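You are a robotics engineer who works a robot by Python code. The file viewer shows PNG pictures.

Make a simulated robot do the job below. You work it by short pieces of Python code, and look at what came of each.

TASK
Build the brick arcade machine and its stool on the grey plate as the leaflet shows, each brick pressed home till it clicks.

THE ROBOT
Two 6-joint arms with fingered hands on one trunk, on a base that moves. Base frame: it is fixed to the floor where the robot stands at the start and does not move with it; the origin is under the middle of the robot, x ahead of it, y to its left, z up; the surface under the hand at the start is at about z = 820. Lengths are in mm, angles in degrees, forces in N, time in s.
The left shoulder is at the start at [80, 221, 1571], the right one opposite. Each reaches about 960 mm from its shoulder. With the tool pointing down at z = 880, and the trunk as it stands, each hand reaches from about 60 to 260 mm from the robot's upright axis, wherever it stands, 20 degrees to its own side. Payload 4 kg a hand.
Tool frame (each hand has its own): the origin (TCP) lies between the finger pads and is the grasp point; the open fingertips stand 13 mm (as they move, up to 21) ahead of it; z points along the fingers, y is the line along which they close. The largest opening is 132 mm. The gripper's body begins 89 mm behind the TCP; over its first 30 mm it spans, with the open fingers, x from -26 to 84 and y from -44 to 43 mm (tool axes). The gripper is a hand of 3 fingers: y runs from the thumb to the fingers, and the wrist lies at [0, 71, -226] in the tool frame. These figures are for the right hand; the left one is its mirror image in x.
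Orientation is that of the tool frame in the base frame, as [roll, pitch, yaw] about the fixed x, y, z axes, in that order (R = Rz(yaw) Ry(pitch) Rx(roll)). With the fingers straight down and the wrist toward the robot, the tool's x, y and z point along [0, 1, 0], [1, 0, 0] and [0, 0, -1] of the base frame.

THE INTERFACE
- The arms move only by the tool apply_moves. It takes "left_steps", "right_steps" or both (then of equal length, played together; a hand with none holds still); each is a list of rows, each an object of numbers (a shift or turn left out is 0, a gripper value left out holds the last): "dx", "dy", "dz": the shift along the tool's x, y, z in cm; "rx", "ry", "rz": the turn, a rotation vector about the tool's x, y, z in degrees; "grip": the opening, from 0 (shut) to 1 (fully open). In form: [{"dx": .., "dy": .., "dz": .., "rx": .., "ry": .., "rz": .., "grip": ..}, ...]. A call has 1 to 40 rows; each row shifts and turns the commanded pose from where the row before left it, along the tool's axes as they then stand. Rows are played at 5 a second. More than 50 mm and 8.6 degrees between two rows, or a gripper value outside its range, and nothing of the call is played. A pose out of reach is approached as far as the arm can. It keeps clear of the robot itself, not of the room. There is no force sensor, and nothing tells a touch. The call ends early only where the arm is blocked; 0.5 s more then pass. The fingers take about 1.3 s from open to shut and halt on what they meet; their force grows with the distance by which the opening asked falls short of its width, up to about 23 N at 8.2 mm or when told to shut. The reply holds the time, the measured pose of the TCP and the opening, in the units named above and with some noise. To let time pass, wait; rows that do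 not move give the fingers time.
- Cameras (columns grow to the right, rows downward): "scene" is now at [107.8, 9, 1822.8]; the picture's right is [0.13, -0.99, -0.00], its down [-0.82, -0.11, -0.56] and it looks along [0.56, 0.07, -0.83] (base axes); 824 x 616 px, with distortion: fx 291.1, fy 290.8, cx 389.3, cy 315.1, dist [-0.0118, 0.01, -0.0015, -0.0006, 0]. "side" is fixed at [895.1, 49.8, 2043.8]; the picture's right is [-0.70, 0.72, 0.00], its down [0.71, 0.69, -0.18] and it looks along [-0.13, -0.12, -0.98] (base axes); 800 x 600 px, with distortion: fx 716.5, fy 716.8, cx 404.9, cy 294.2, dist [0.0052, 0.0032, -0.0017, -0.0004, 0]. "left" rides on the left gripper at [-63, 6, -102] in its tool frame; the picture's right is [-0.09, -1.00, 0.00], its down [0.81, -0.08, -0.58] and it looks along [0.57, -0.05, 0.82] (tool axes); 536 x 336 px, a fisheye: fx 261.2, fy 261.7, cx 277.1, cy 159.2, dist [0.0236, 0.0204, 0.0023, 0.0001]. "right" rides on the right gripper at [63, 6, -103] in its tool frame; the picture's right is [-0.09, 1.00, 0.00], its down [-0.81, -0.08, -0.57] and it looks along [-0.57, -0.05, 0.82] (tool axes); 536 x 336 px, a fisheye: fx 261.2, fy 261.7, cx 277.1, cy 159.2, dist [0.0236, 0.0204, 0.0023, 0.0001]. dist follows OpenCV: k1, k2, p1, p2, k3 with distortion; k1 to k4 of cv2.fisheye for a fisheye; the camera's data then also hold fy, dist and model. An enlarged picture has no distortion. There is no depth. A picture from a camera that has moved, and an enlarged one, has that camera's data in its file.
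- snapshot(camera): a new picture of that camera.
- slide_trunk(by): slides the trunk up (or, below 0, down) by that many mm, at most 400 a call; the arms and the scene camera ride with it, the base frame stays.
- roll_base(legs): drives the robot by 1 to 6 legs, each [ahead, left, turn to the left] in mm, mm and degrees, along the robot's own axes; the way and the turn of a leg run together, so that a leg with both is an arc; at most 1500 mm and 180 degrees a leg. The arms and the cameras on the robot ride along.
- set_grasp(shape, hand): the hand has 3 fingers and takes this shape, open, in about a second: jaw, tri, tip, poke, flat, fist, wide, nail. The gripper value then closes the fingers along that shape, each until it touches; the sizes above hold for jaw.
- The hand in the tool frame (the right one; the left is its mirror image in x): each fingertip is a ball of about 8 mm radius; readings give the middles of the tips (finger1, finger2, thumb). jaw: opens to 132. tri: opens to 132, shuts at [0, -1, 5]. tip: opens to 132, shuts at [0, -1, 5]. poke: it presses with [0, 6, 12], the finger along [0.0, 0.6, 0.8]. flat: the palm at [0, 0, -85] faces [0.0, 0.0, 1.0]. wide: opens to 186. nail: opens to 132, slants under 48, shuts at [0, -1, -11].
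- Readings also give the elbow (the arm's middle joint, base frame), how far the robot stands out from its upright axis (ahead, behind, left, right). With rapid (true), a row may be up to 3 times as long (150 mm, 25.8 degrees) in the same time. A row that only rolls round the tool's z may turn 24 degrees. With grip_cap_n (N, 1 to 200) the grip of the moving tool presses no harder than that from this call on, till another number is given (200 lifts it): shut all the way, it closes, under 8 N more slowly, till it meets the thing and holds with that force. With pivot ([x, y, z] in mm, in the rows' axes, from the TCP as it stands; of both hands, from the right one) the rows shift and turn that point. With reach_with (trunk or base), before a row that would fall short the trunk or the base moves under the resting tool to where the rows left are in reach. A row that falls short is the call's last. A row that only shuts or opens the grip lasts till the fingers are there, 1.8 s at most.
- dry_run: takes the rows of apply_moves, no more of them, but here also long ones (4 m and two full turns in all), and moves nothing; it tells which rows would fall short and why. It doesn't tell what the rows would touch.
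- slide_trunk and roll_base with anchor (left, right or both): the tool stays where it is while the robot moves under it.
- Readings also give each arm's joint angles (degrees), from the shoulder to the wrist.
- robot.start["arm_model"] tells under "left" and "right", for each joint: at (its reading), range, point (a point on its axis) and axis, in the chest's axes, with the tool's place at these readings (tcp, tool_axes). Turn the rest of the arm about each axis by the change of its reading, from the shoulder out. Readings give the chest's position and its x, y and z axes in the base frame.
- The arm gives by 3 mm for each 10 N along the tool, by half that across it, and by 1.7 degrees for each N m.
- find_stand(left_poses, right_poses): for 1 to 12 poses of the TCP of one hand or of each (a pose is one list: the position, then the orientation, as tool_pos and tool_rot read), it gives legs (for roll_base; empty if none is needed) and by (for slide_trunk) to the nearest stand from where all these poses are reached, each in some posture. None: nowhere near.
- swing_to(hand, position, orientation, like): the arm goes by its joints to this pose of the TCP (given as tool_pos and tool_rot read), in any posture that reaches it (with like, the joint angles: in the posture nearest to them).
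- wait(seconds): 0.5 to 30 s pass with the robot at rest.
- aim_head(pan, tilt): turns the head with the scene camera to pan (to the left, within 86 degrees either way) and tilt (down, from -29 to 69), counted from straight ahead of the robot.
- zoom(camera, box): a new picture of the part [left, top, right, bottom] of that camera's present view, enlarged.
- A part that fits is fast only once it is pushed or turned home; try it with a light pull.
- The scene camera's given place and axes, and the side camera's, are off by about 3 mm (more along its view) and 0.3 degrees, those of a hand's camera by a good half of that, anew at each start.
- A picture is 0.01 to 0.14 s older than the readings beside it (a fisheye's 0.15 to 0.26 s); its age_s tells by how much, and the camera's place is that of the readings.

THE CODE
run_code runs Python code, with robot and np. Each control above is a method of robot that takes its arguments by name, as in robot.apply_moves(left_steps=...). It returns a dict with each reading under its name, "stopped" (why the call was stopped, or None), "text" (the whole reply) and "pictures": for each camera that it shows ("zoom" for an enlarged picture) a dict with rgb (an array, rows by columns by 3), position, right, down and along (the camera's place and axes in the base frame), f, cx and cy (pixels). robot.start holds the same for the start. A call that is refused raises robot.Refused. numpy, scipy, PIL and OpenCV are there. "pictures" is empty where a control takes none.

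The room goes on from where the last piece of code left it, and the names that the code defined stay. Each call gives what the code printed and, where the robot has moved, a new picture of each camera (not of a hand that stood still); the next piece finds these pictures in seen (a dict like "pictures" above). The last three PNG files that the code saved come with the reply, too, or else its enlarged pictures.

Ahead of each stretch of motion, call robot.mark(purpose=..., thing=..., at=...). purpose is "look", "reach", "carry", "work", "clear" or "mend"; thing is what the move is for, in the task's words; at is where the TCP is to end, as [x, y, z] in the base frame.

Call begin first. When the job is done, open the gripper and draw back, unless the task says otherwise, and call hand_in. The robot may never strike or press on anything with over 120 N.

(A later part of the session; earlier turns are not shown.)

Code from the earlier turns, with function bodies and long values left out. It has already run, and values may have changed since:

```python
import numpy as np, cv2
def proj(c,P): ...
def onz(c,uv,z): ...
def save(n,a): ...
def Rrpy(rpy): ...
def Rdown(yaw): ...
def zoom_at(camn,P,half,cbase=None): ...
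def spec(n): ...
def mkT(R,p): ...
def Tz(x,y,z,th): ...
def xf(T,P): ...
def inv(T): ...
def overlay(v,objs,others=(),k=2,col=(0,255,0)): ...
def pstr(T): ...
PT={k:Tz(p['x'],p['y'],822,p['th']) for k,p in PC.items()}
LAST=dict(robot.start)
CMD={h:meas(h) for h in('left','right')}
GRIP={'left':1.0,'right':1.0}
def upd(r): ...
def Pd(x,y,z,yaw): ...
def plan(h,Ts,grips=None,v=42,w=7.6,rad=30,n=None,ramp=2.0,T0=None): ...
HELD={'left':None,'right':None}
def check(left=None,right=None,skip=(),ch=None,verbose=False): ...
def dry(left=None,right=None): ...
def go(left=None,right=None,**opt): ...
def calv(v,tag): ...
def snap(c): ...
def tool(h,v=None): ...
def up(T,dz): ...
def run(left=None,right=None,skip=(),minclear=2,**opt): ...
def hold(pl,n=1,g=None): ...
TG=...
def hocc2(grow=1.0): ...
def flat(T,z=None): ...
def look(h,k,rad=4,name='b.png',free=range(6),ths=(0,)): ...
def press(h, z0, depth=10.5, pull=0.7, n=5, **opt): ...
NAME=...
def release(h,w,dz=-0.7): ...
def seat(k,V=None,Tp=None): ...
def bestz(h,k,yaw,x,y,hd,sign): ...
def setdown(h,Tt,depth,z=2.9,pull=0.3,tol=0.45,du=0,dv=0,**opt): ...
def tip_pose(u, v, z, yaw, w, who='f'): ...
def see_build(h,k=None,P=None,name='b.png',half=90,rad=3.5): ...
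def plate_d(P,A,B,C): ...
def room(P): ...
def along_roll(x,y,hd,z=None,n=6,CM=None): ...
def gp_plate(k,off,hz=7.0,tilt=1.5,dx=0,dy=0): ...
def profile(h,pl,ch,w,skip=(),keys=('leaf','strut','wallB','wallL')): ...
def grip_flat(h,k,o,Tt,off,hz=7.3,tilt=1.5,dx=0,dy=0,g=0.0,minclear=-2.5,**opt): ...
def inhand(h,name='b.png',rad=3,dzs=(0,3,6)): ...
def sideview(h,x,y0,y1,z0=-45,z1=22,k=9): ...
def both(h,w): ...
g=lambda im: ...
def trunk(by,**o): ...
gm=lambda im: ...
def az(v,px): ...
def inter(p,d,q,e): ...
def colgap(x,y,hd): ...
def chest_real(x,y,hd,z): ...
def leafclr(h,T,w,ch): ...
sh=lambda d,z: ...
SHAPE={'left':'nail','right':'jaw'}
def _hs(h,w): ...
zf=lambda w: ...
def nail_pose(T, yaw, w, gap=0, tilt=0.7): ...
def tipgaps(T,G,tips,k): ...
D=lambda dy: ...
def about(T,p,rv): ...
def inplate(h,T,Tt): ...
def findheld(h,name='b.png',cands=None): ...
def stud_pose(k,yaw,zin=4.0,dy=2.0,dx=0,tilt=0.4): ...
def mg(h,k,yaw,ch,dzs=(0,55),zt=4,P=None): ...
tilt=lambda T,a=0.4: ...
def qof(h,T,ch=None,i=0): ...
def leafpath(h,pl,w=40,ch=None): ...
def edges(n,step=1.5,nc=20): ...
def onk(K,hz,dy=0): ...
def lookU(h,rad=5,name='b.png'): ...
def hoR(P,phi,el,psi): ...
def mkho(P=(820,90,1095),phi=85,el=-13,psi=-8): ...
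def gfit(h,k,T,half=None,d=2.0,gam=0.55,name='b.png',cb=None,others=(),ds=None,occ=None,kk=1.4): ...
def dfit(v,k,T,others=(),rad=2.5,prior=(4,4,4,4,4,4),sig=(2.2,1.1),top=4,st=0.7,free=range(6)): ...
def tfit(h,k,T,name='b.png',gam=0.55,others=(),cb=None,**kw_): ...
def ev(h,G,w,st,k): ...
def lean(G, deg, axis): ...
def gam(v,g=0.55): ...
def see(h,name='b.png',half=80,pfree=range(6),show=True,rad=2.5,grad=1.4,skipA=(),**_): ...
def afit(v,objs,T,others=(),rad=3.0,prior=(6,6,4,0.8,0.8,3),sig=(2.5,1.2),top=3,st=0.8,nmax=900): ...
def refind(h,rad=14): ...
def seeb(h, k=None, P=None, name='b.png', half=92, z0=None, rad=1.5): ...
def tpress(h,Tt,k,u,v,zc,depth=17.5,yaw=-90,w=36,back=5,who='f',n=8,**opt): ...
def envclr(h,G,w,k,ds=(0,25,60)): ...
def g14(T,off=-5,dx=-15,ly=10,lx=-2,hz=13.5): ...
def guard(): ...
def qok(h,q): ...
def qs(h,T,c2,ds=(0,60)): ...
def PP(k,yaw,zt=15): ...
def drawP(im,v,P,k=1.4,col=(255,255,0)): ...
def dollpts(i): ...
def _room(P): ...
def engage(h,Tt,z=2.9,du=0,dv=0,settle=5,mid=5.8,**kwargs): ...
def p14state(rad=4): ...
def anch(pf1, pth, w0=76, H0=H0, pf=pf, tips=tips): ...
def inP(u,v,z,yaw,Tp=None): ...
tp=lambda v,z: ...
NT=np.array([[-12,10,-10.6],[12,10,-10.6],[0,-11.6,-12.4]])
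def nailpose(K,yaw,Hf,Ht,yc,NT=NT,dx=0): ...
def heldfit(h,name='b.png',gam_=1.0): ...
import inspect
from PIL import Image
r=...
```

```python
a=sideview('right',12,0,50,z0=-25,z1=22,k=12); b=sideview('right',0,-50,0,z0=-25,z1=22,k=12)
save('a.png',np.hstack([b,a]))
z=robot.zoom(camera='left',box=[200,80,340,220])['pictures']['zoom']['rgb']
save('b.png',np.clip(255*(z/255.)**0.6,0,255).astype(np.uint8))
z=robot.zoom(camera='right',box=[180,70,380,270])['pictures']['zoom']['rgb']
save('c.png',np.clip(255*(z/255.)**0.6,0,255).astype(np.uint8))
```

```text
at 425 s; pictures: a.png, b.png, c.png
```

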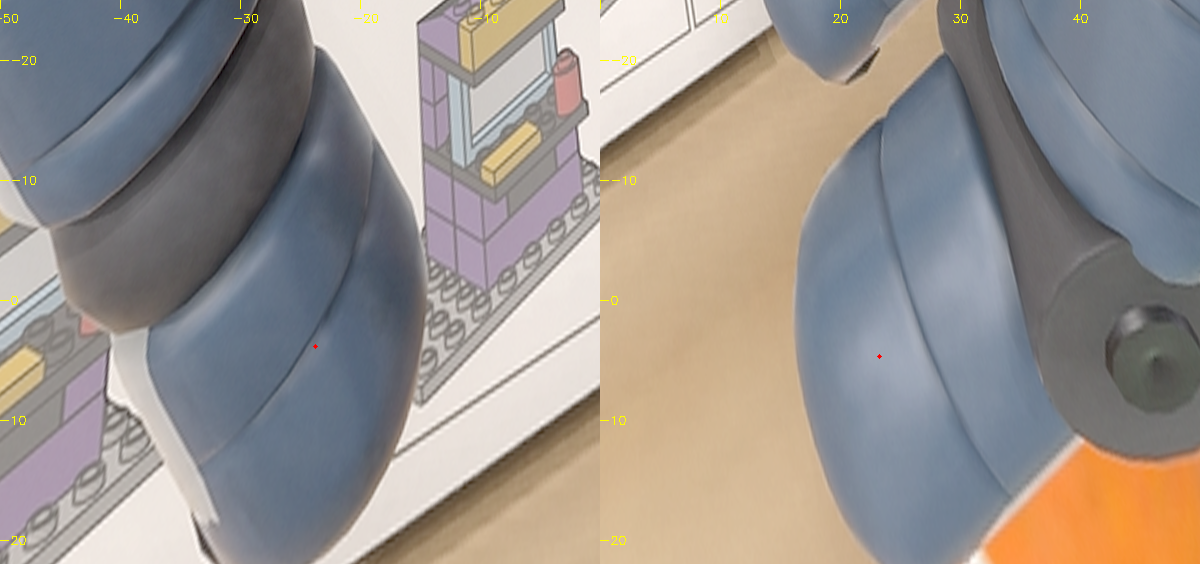

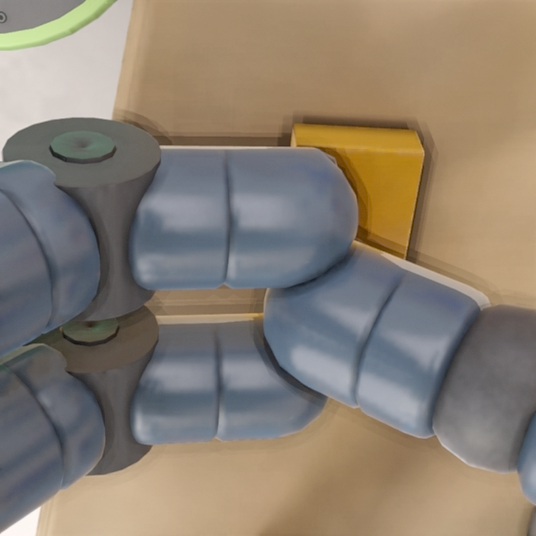

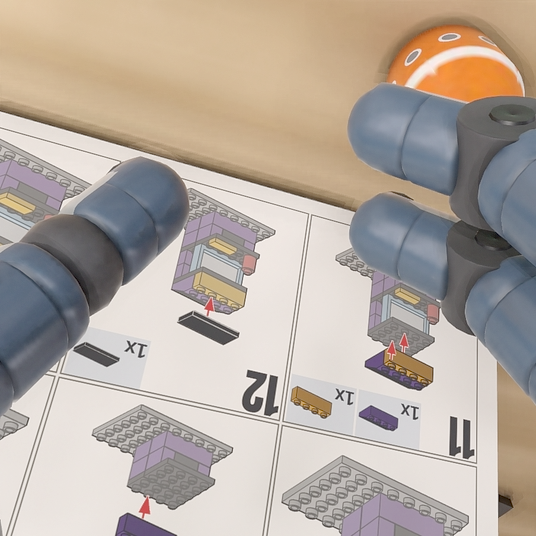

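```python
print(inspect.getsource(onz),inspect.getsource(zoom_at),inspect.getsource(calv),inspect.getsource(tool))
cb=snap('left'); Tt=tool('left',cb); print(pstr(Tt),cb['position'])
e0=np.array([596,-165.]); et=np.array([-84,410.]); et/=np.linalg.norm(et); en=np.array([et[1],-et[0]])
print(et,en,(cb['position'][:2]-e0)@en,(PT['otile'][:2,3]-e0)@en,(PT['otile'][:2,3]-e0)@et)
ims=[]
for s in(275,170):
    p=e0+et*s; v=calv(zoom_at('left',np.array([p[0],p[1],822.]),40,cb),'left'); ims.append(v['rgb'])
save('a.png',np.hstack(ims))
z=robot.zoom(camera='scene',box=[600,380,740,490])['pictures']['zoom']['rgb']; save('b.png',z)
z=robot.zoom(camera='side',box=[690,360,800,470])['pictures']['zoom']['rgb']; save('c.png',z)
```

```text
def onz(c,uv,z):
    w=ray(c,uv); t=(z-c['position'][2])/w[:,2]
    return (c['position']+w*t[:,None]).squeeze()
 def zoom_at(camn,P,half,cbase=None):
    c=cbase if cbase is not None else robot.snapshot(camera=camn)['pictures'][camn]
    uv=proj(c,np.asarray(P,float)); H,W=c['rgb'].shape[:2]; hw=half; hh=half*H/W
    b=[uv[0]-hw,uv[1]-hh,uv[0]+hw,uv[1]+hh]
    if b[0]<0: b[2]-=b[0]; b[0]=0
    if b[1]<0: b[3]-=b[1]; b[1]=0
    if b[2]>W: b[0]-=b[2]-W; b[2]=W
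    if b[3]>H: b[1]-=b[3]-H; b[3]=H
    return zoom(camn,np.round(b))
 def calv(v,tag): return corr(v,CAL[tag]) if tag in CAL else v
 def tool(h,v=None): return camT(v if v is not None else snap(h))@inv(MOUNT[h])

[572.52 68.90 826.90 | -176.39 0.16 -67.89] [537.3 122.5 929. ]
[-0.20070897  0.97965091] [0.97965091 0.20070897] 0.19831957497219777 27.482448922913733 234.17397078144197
at 425 s; pictures: a.png, b.png, c.png
```

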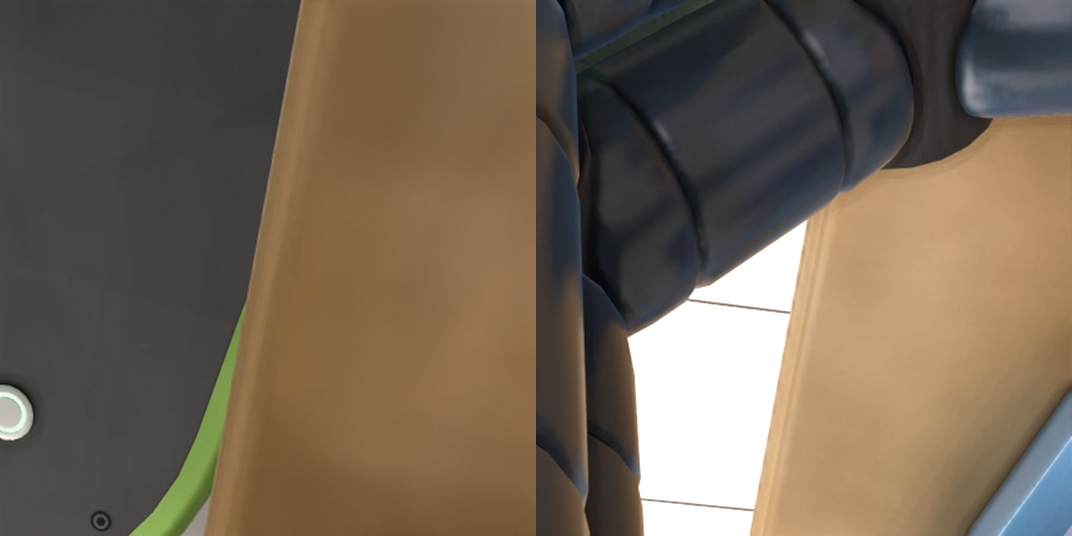

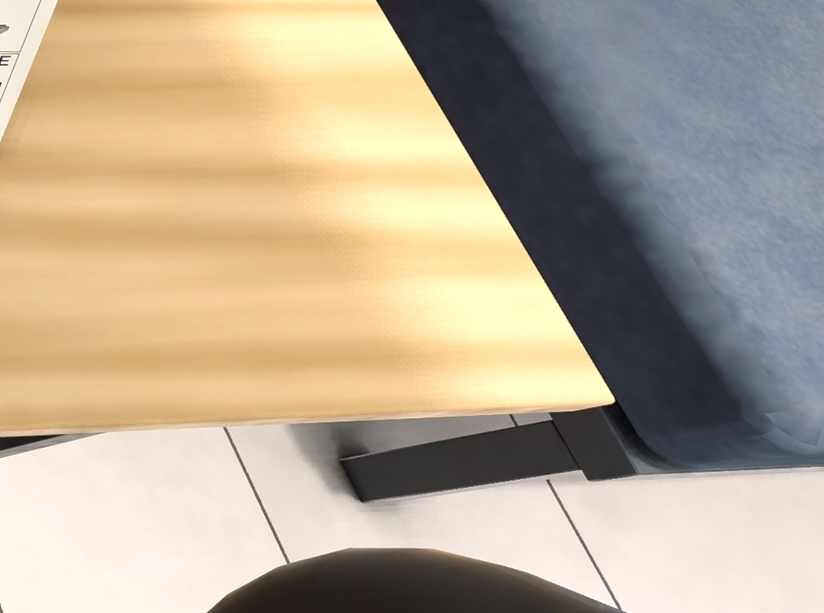

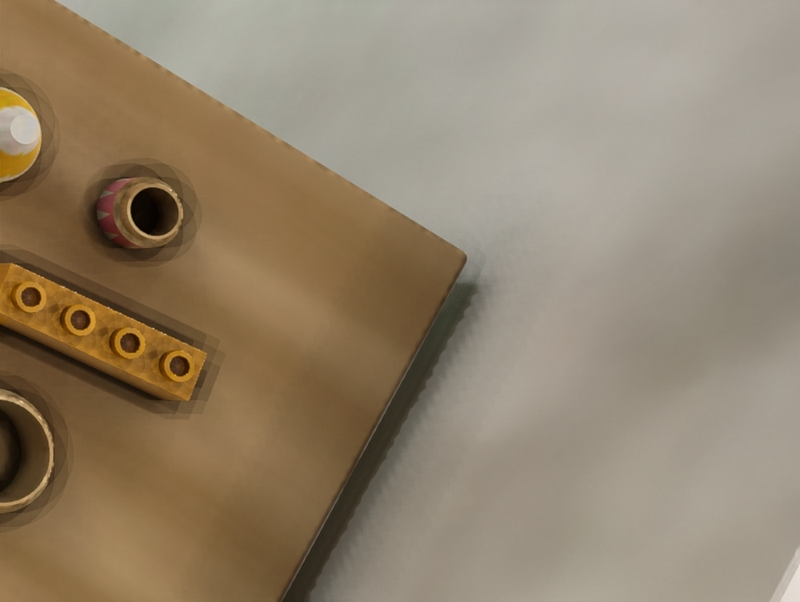

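```python
from scipy.ndimage import map_coordinates
def edgefit(h,ss,z=820.0,cb=None):
    global e0,et,en
    cb=cb if cb is not None else snap(h); out=[]
    for s in ss:
        p=e0+et*s; v=calv(zoom_at(h,np.array([p[0],p[1],z]),40,cb),h); im=v['rgb'].astype(float); wd=(im[...,0]-im[...,2])/(im.sum(2)+30)
        for ds in(-4,0,4):
            d=np.arange(-7,7,0.05); P=np.c_[p+et*ds+d[:,None]*en,np.full(len(d),z)]; uv=proj(v,P); g=map_coordinates(wd,[uv[:,1],uv[:,0]],order=1,mode='nearest')
            from scipy.ndimage import gaussian_filter1d
            dg=gaussian_filter1d(g,3,order=1); j=np.argmax(dg)
            if g[-20:].mean()>0.12 and abs(g[:max(j-15,1)]).mean()<0.06: out.append((s+ds,d[j]))
    out=np.array(out); print(out.round(2).tolist()); return out
E_=edgefit('left',[150,165,180,260,275,290,310,330])
c=np.polyfit(E_[:,0],E_[:,1],1); print(c,np.polyval(c,234),np.degrees(c[0]),np.std(E_[:,1]-np.polyval(c,E_[:,0])))
```

```text
[[146.0, -3.4], [150.0, -3.4], [154.0, -3.4], [161.0, -3.4], [165.0, -3.4], [169.0, -3.4], [264.0, -5.35], [271.0, -4.05], [275.0, -3.5], [279.0, -3.45], [286.0, -3.45], [290.0, -3.45], [294.0, -3.45], [306.0, -5.55], [310.0, -6.45]]
[-0.00773229 -2.12548882] -3.934845138701867 -0.4430276945382676 0.8204103974336563
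at 425 s; pictures: 1851_zoom.png, 1852_zoom.png, 1853_zoom.png
```

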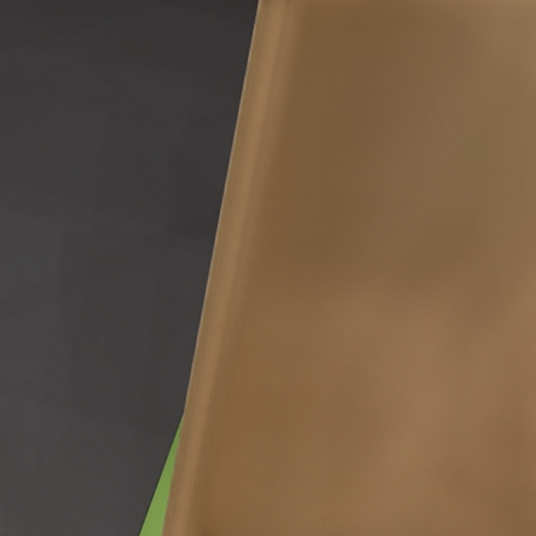

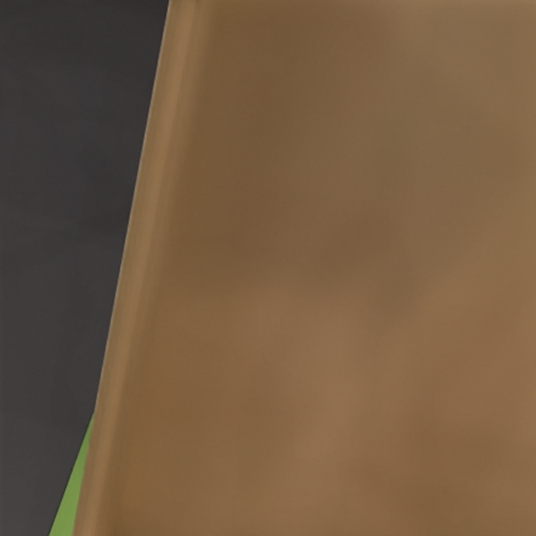

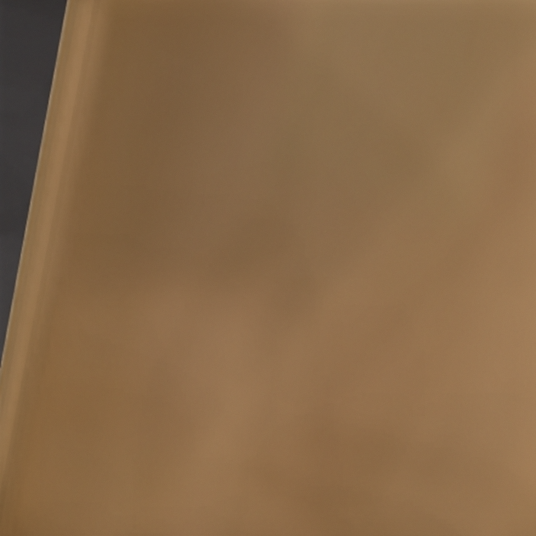

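```python
e0=np.array([596,-165.])-3.42*en; YE=float(np.degrees(np.arctan2(-et[1],-et[0]))); EF=Tz(e0[0],e0[1],822,YE)
K=PT['otile']; print('tile in edge frame',pstr(inv(EF)@K),YE)
def tipsJ(w): return np.array([[12,w/2+8,4.8],[-12,w/2+8,4.8],[0,-w/2-8.6,3.9]])
def edgepose(F,xe,yt,Ht,tilt,w):
    # thumb's middle at (xe,yt,Ht) of frame F; the fingers tipped down by tilt
    R=F[:3,:3]@Rdown(0)@Rrpy([tilt,0,0]); return mkT(R,xf(F,[xe,yt,Ht])-R@tipsJ(w)[2])
xe=(inv(EF)@K)[0,3]; Gf=edgepose(EF,xe,23.8,9.5,13.2,23)
print(pstr(Gf),xf(inv(EF)@Gf,tipsJ(23)).round(1),xf(inv(EF)@Gf,tipsJ(16.8)).round(1))
SHAPE['left']='jaw'; Hh=Pd(K[0,3],K[1,3],854,-68)
print(check(left=[(Hh,1.0)],skip=('otile',))); print(check(left=[(Gf,23/132)],skip=('otile',)), dry([(Gf,None)],None) if 0 else '')
SHAPE['left']='nail'
robot.mark(purpose='mend',thing=NAME['otile'],at=[round(K[0,3]),round(K[1,3]),836])
r=run(left=plan('left',[Hh],n=4,ramp=1.5),skip=('otile',))
upd(robot.set_grasp(shape='jaw',hand='left')); GRIP['left']=1.0; SHAPE['left']='jaw'
r=run(left=hold(plan('left',[up(Hh,-1),up(Hh,-8.5)],[30/132,24/132],n=6,ramp=1.5),5),skip=('otile',))
o,Tt=tfit('left','otile',PT['otile'],rad=4.2,gam=1.0,prior=(4,4,3,0.5,0.5,4))
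```

```text
tile in edge frame [-234.17 30.90 0.84 | 0.00 0.00 10.61] -78.42157942788259
[548.92 64.39 830.71 | -166.80 0.00 -78.42] [[-222.2  -14.5   -0.4]
 [-246.2  -14.5   -0.4]
 [-234.2   23.8    9.5]] [[-222.2  -11.5    0.3]
 [-246.2  -11.5    0.3]
 [-234.2   20.8    8.8]]
{'left': {'n': 1, 'clear': (43.7, 'doll9', 'fing', 0), 'margin': (41, 0), 'jump': 0, 'q': [-64, -16, 90, -42, -74, -84]}, 'arms': 166}
{'left': {'n': 1, 'clear': (50.7, 'win', 'fing', 0), 'margin': (25, 0), 'jump': 0, 'q': [-82, -16, 82, -55, -77, -69]}, 'arms': 148} 
{'left': {'n': 4, 'clear': (41.4, 'win', 'fing', 1), 'margin': (40, 0), 'jump': 3, 'q': [-64, -16, 90, -42, -74, -84]}, 'arms': 166} 
left t 425.8 at [576.3, 69.5, 853.0] [-179.7, 0.2, -67.9] err [ 0.4 -0.4 -1. ] w 0.0 [[-11.6, 3.1, -12.1], [11.7, 2.4, -12.1], [0.4, -3.9, -14.4]]
{'left': {'n': 11, 'clear': (43.0, 'win', 'fing', 5), 'margin': (41, 0), 'jump': 0, 'q': [-64, -16, 89, -42, -73, -83]}, 'arms': 166} 
left t 430.1 at [575.5, 69.7, 844.3] [-179.7, 0.2, -67.8] err [-0.4 -0.2 -1.2] w 24.4 [[-11.2, 20.0, 5.4], [11.9, 20.0, 4.6], [-0.3, -20.8, 4.2]]
otile [np.float64(5.53), np.float64(5.53), np.float64(5.53), np.float64(5.53)] in tool [-0.64 -2.10 22.68 | -179.95 -0.17 -0.20] world [577.02 70.73 821.91 | 0.33 0.39 -67.60]
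[[-10.7, -22.0, 17.3], [12.4, -22.1, 18.1], [0.4, 18.7, 18.5]]
at 430 s; pictures: scene, left, side, b.png
```

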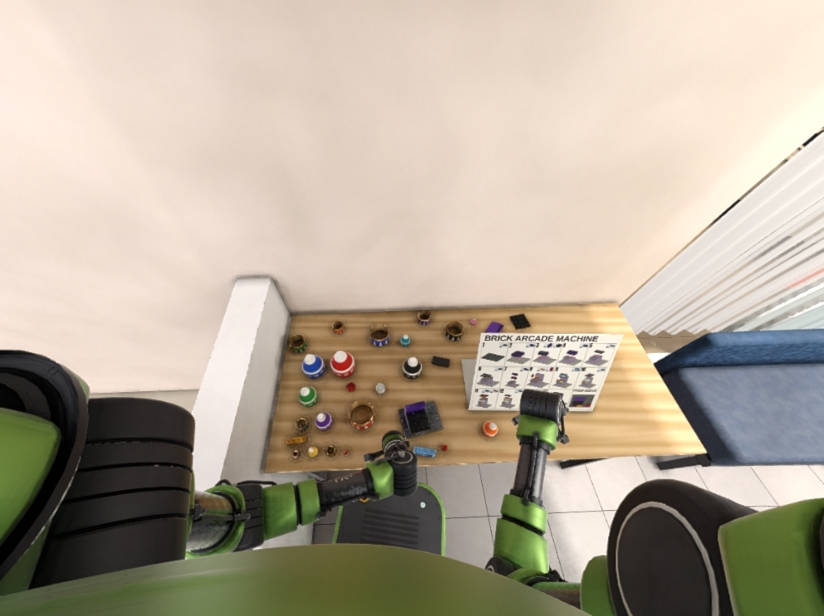

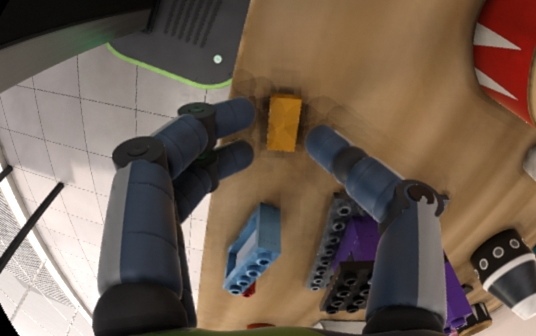

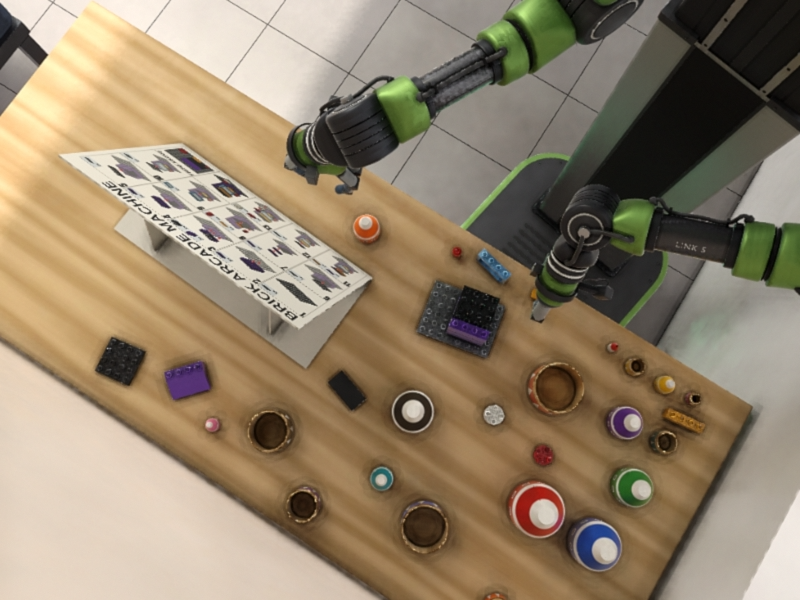

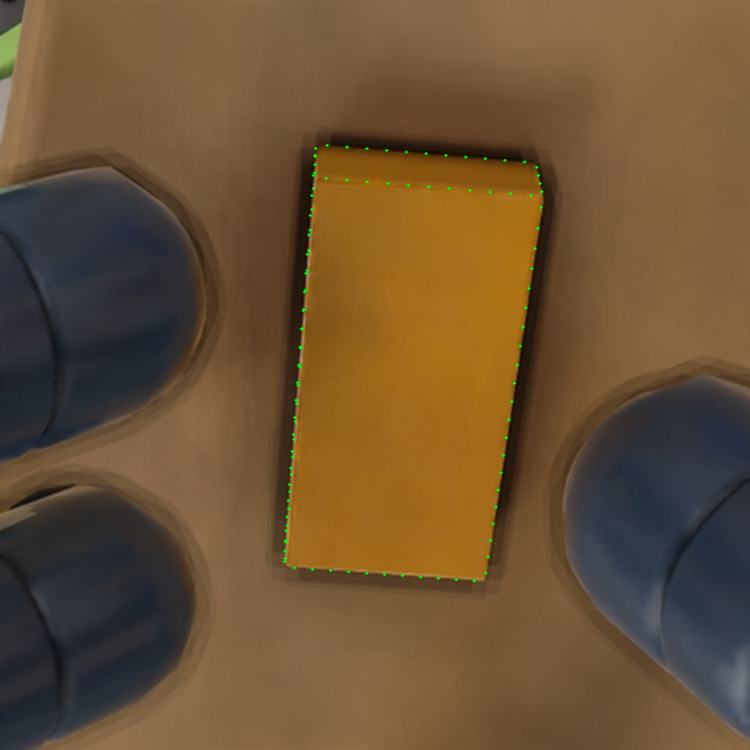

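```python
K=PT['otile']=flat(o['T'],o['T'][2,3]); CMD['left']=Tt; EF=Tz(e0[0],e0[1],K[2,3],YE); xe=(inv(EF)@K)[0,3]
w=20.5; G1=edgepose(K,0,w/2+8.5,9.9,0,w); G2=edgepose(EF,xe,29.5,9.9,1.0,w); G3=edgepose(EF,xe,23.0,9.7,13.0,w)
pl=plan('left',[G1],[w/132],n=4,ramp=1.2); pl=hold(pl,1)+plan('left',[G2,G3],v=4.5,w=3,rad=2,ramp=1.5,T0=G1); pl=hold(pl,5)
for T,_ in pl[3:-5]: print(xf(inv(EF)@T,tipsJ(w))[[0,2],1:].round(1).tolist(),end=' ')
robot.mark(purpose='carry',thing=NAME['otile'],at=G3[:3,3].round().tolist())
r=run(left=pl,skip=('otile',),minclear=-50)
T0_=EF@Tz(xe,6.6,0,0); o,Tt=tfit('left','otile',T0_,rad=4.2,gam=1.0,prior=(4,4,3,2,1,8))
print('in edge frame',pstr(inv(EF)@o['T']),inplate('left',EF,Tt).tolist())
```

```text
[[16.4, 9.0], [50.6, 9.9]] [[16.4, 9.0], [50.6, 9.9]] [[14.8, 9.0], [49.3, 9.9]] [[10.3, 8.8], [45.3, 9.9]] [[5.8, 8.7], [41.4, 9.9]] [[1.3, 8.6], [37.4, 9.9]] [[-3.2, 8.5], [33.4, 9.9]] [[-7.4, 8.0], [29.7, 9.8]] [[-9.0, 6.3], [27.9, 9.8]] [[-10.2, 4.6], [26.5, 9.8]] [[-11.4, 2.8], [25.0, 9.8]] [[-12.6, 1.1], [23.5, 9.7]] [[-12.9, 0.5], [23.0, 9.7]] {'left': {'n': 21, 'clear': (42.5, 'win', 'fing', 2), 'margin': (25, 15), 'jump': 4, 'q': [-82, -16, 82, -55, -77, -70]}, 'arms': 148} 
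left t 434.4 at [551.1, 66.5, 831.0] [-167.0, -0.1, -78.5] err [ 1.9  1.5 -0.2] w 20.1 [[-12.5, 18.9, 5.0], [12.2, 19.0, 5.3], [-0.1, -20.2, 5.4]]
otile [np.float64(2.4), np.float64(2.4), np.float64(2.4), np.float64(2.39)] in tool [3.54 -1.04 8.99 | 164.84 -0.95 -4.44] world [553.74 63.77 823.03 | -2.31 -0.18 -73.89]
[[-17.6, -19.0, -1.3], [7.0, -20.9, -1.7], [-2.2, 17.8, 8.5]]
in edge frame [-232.60 7.93 1.12 | -2.31 -0.18 4.53] [[-248.6, -12.4, 0.5], [-223.9, -12.4, 0.3], [-236.2, 25.8, 8.9]]
at 434 s; pictures: scene, left, side, b.png
```

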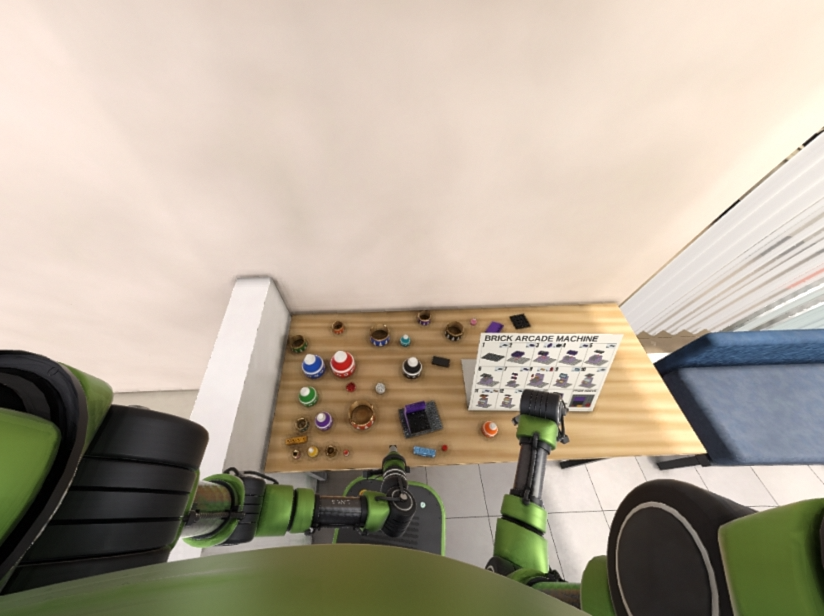

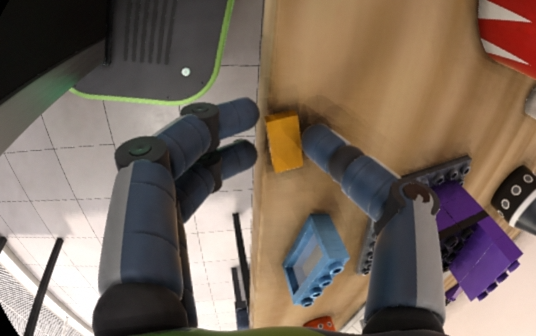

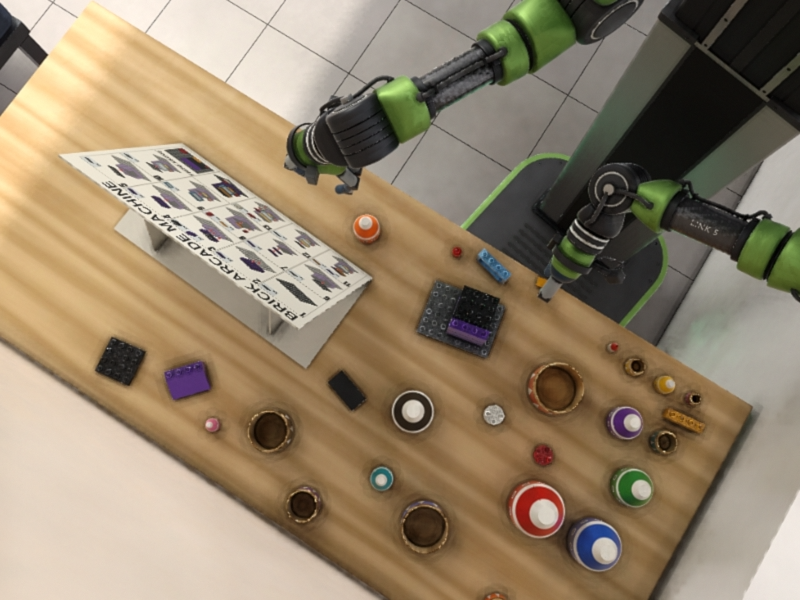

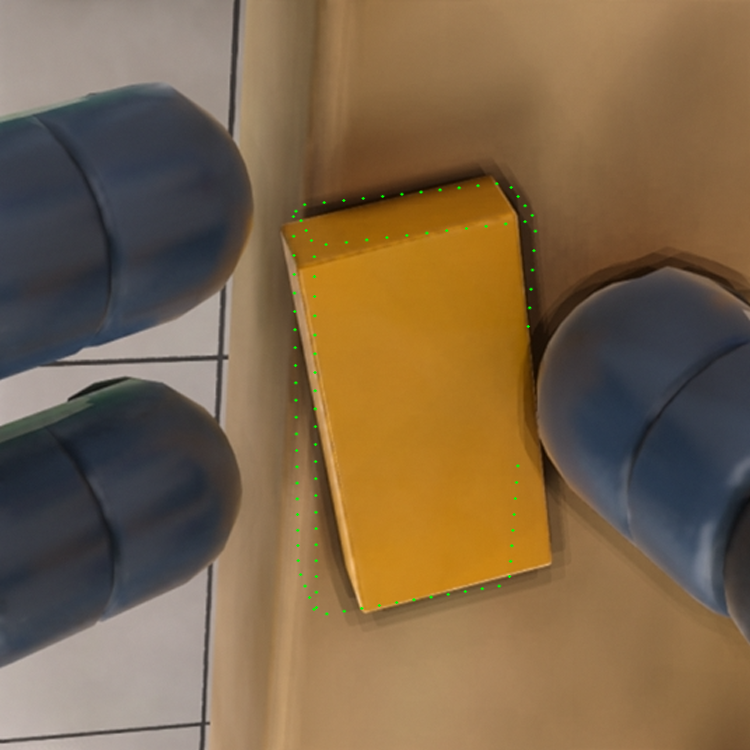

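```python
o,Tt=tfit('left','otile',EF@Tz(xe+1.5,9,0,13),rad=2.8,gam=1.0,prior=(4,4,3,1,1,8))
print('in edge frame',pstr(inv(EF)@o['T']),inplate('left',EF,Tt).tolist()); print(pstr(inv(EF)@Tt),pstr(inv(EF)@CMD['left']))
```

```text
otile [np.float64(4.93), np.float64(4.92), np.float64(4.92), np.float64(4.92)] in tool [4.30 -2.47 10.79 | 167.46 -2.82 -13.27] world [555.65 63.38 821.60 | -0.02 -0.30 -64.88]
[[-21.5, -17.6, 0.9], [2.5, -23.4, 0.5], [-0.5, 16.7, 9.2]]
in edge frame [-231.83 9.73 -0.31 | -0.02 -0.30 13.54] [[-248.6, -12.4, 0.5], [-223.9, -12.4, 0.3], [-236.2, 25.8, 8.9]]
[-236.16 4.91 9.64 | -167.10 -0.12 -0.01] [-234.74 3.76 9.26 | -167.00 0.00 0.00]
at 434 s; pictures: b.png
```

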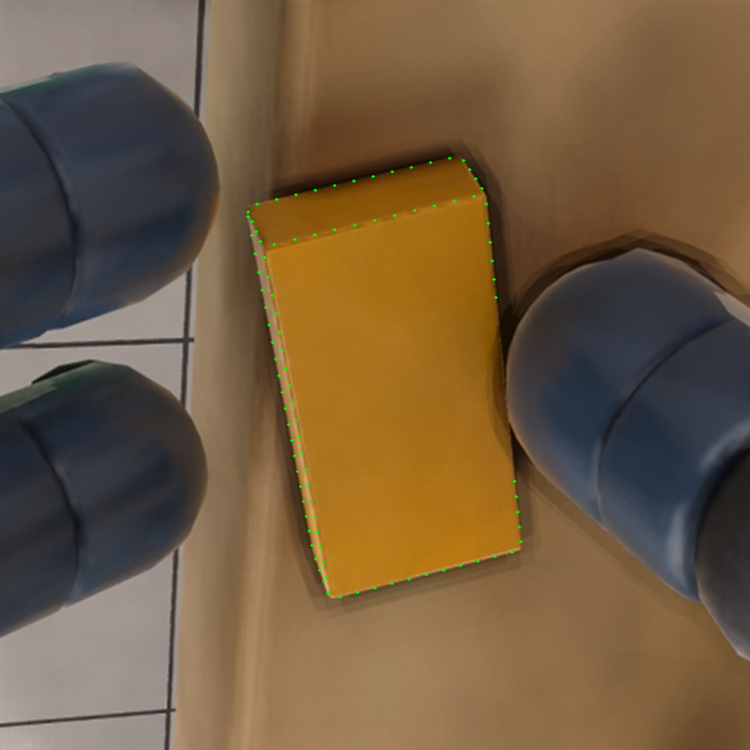

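```python
C=CMD['left'].copy(); C[:3,3]+=EF[:3,:3]@[1.8,0.0,0.45]
r=go(left=[(C,None),(C,None),(C,None),(C,0.0),(C,None),(C,None)],grip_cap_n=4)
def best_of(h,k,Ts,**kw_):
    cb=snap(h); Tt=tool(h,cb); T=Ts[0]; c=xf(T,[0,0,spec(k)[2]/2]); half=max(44,1.35*cb['f']*(np.hypot(*spec(k)[:2])*8+3)/np.linalg.norm(c-cb['position']))
    v=calv(zoom_at(h,c,half,cb),h); g=kw_.pop('gam',1.0); v['rgb']=np.clip(255*(v['rgb']/255.)**g,0,255).astype(np.uint8); v['occ']=hocc2(); R=[]
    for T in Ts:
        T1,s=dfit(v,k,T,(),top=2,**kw_); R.append((s[0],T1))
    R.sort(key=lambda a:-a[0]); T1=R[0][1]; print(k,[round(float(a[0]),2) for a in R],'in tool',pstr(inv(Tt)@T1),'world',pstr(T1)); print('tips on piece',inplate(h,T1,Tt).tolist())
    save('b.png',overlay(v,[(k,T1)],k=1.4)); return dict(T=T1,v=v),Tt
Ts=[about(EF@Tz(-233.5,4.5,-0.2,th),[0,-4.5,0],[a,0,0]) for th in(0,6) for a in(0,10)]
o,Tt=best_of('left','otile',Ts,rad=2.1,prior=(4,4,3,6,2,6)); print('in edge frame',pstr(inv(EF)@o['T']),inplate('left',EF,Tt).tolist())
```

```text
left t 436.2 at [551.5, 63.6, 832.7] [-166.9, -0.1, -78.5] err [1.9 0.3 1.1] w 11.6 [[-12.1, 13.8, 4.8], [12.3, 14.2, 5.0], [0.8, -14.7, 4.2]]
otile [4.22, 4.2, 4.01, 3.02] in tool [1.35 0.49 11.13 | 166.79 -0.77 -0.75] world [552.90 62.88 820.58 | -0.13 0.49 -77.57]
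tips on piece [[-13.7, -14.2, 3.0], [10.7, -14.9, 2.9], [-0.4, 13.2, 10.2]]
in edge frame [-231.90 6.93 -1.34 | -0.13 0.49 0.85] [[-245.4, -7.4, 1.8], [-221.0, -7.8, 1.5], [-232.5, 20.2, 8.9]]
at 436 s; pictures: scene, left, side, b.png
```

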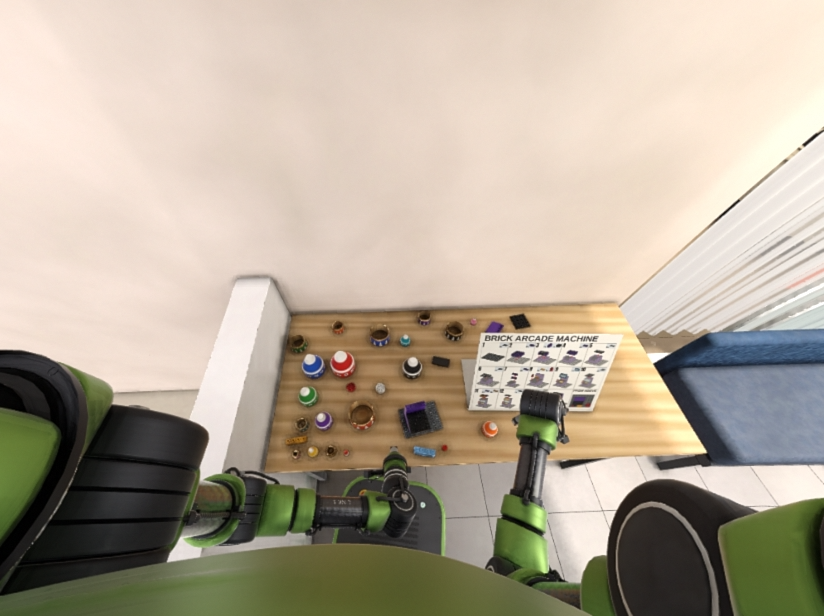

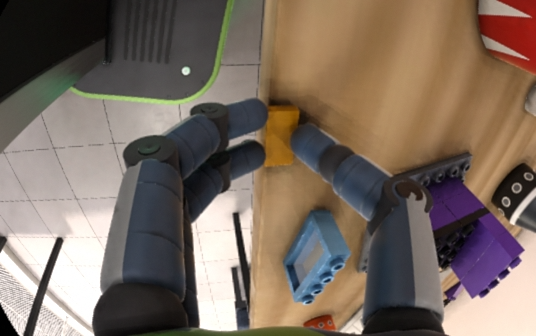

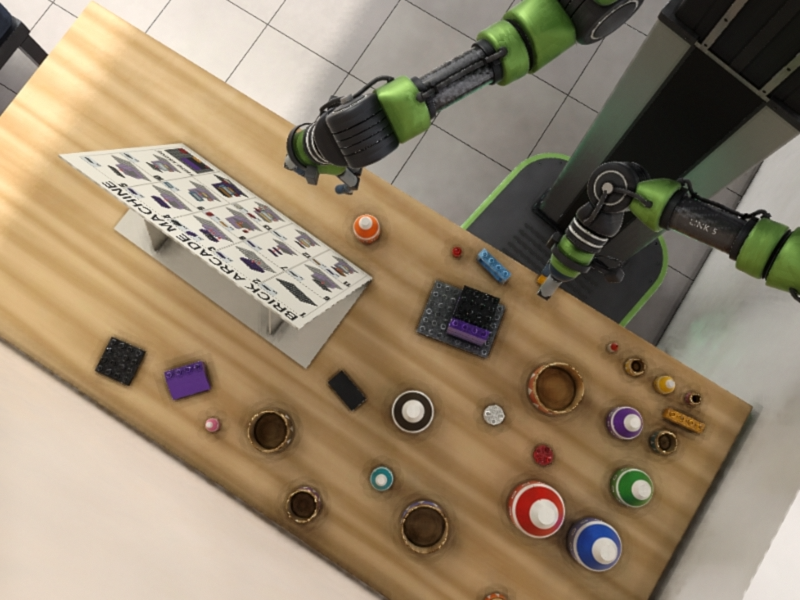

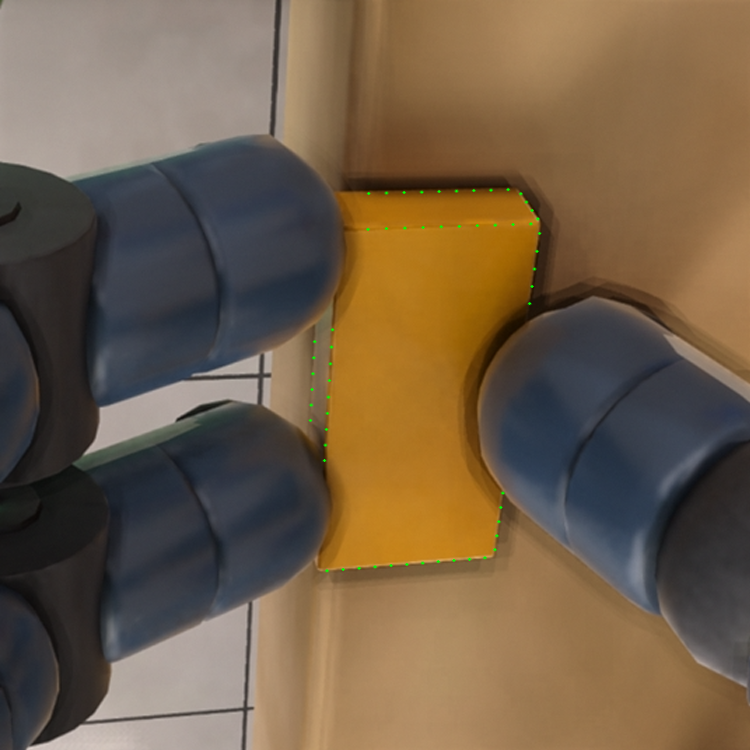

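```python
C=CMD['left'].copy(); th_=np.array([0,-14.7,4.2]); C2=about(C,th_,[1.2,0,0]); C2[:3,3]+=EF[:3,:3]@[0.6,-4.8,0.1]
robot.mark(purpose='work',thing=NAME['otile'],at=C2[:3,3].round().tolist())
r=go(left=hold(plan('left',[C2],n=4,ramp=1),6),grip_cap_n=2)
Ts=[about(EF@Tz(-231.5,2.5,z_,0),[0,-2.5,0],[a,0,0]) for a,z_ in((0,-0.8),(7,-0.3),(14,-0.2),(19,-0.2))]
o,Tt=best_of('left','otile',Ts,rad=2.1,prior=(4,4,3,6,2,6)); print('in edge frame',pstr(inv(EF)@o['T']),inplate('left',EF,Tt).tolist())
```

```text
left t 438.3 at [546.1, 61.6, 832.5] [-165.8, 0.0, -78.5] err [ 1.1 -0.1  1.1] w 11.3 [[-11.8, 14.5, 5.7], [12.3, 14.2, 5.0], [0.8, -14.7, 4.2]]
otile [4.28, 4.27, 3.28, 3.16] in tool [1.15 0.56 11.01 | 166.36 -1.20 -1.01] world [549.41 60.90 821.41 | 0.58 0.83 -77.09]
tips on piece [[-13.3, -14.5, 1.7], [10.8, -14.9, 2.8], [-0.2, 13.2, 10.2]]
in edge frame [-230.65 3.12 -0.51 | 0.58 0.83 1.34] [[-243.6, -11.7, 1.2], [-219.5, -11.6, 2.0], [-231.0, 16.2, 9.8]]
at 438 s; pictures: scene, left, side, b.png
```

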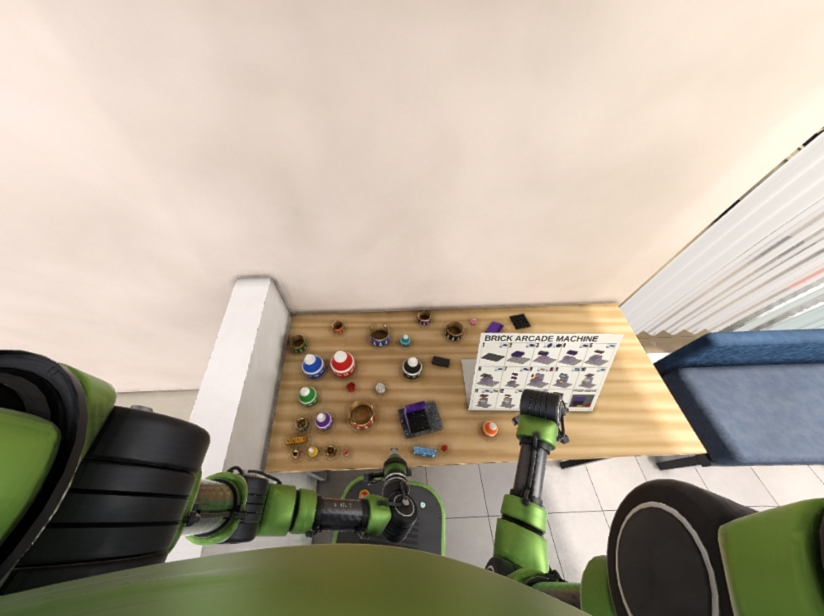

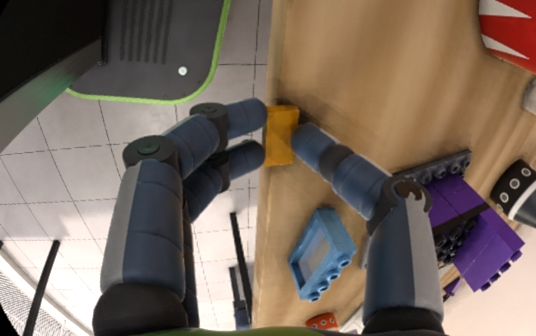

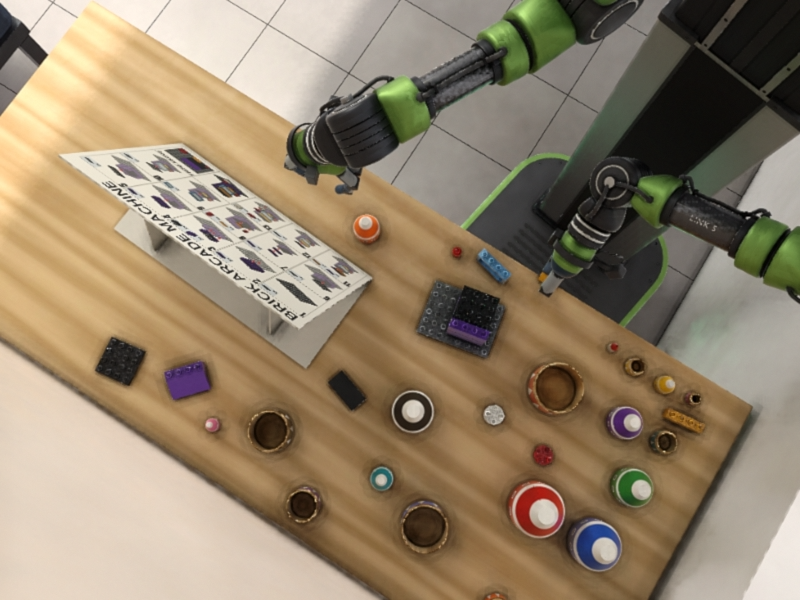

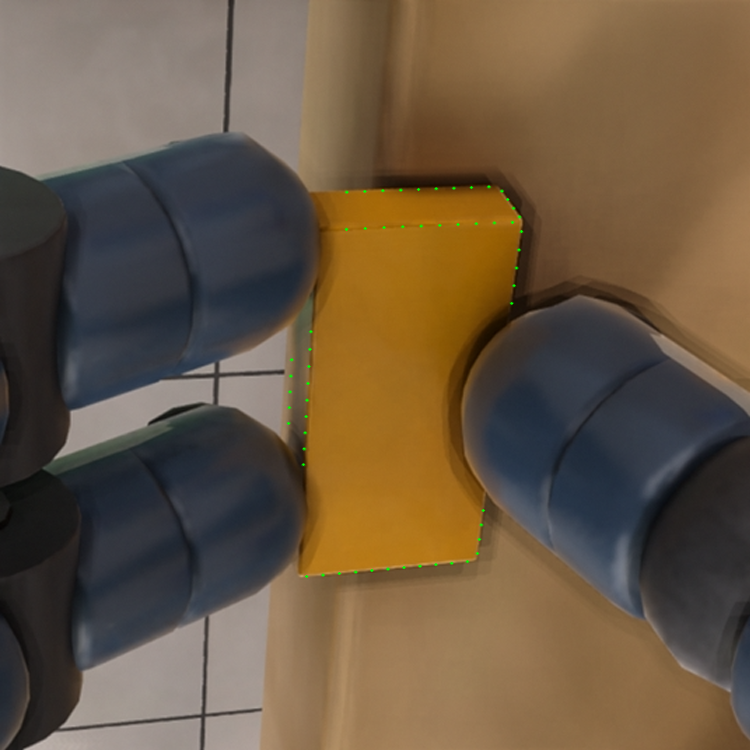

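```python
C=CMD['left'].copy(); C1=C.copy(); C1[:3,3]+=EF[:3,:3]@[0,0.3,-0.6]; C2=C1.copy(); C2[:3,3]+=EF[:3,:3]@[0,-1.2,0]
robot.mark(purpose='mend',thing=NAME['otile'],at=C2[:3,3].round().tolist())
r=go(left=[(C,17/132),(C1,None),(C1,None),(C1,None),(C1,None)],grip_cap_n=2)
Ts=[about(EF@Tz(-230.8,3.1,z_,1),[0,-3,0],[a,0,0]) for a,z_ in((0,-0.2),(8,-0.2))]
o,Tt=best_of('left','otile',Ts,rad=2.1,prior=(4,4,3,6,2,6)); print('in edge frame',pstr(inv(EF)@o['T']),inplate('left',EF,Tt).tolist())
```

```text
left t 439.9 at [545.4, 61.9, 831.0] [-165.8, 0.0, -78.5] err [0.1 0.1 0.2] w 15.9 [[-12.0, 15.4, 5.2], [12.3, 16.4, 5.4], [-0.3, -17.6, 3.9]]
otile [4.03, 3.98] in tool [1.42 0.71 9.40 | 166.16 -0.43 -0.64] world [548.07 61.96 822.29 | 0.39 0.12 -77.61]
tips on piece [[-13.6, -15.1, 0.5], [10.7, -16.3, 0.2], [-1.6, 16.5, 9.7]]
in edge frame [-231.96 2.02 0.38 | 0.39 0.12 0.81] [[-245.4, -13.3, 0.8], [-221.1, -14.2, 0.4], [-233.7, 18.4, 10.2]]
at 440 s; pictures: scene, left, side, b.png
```

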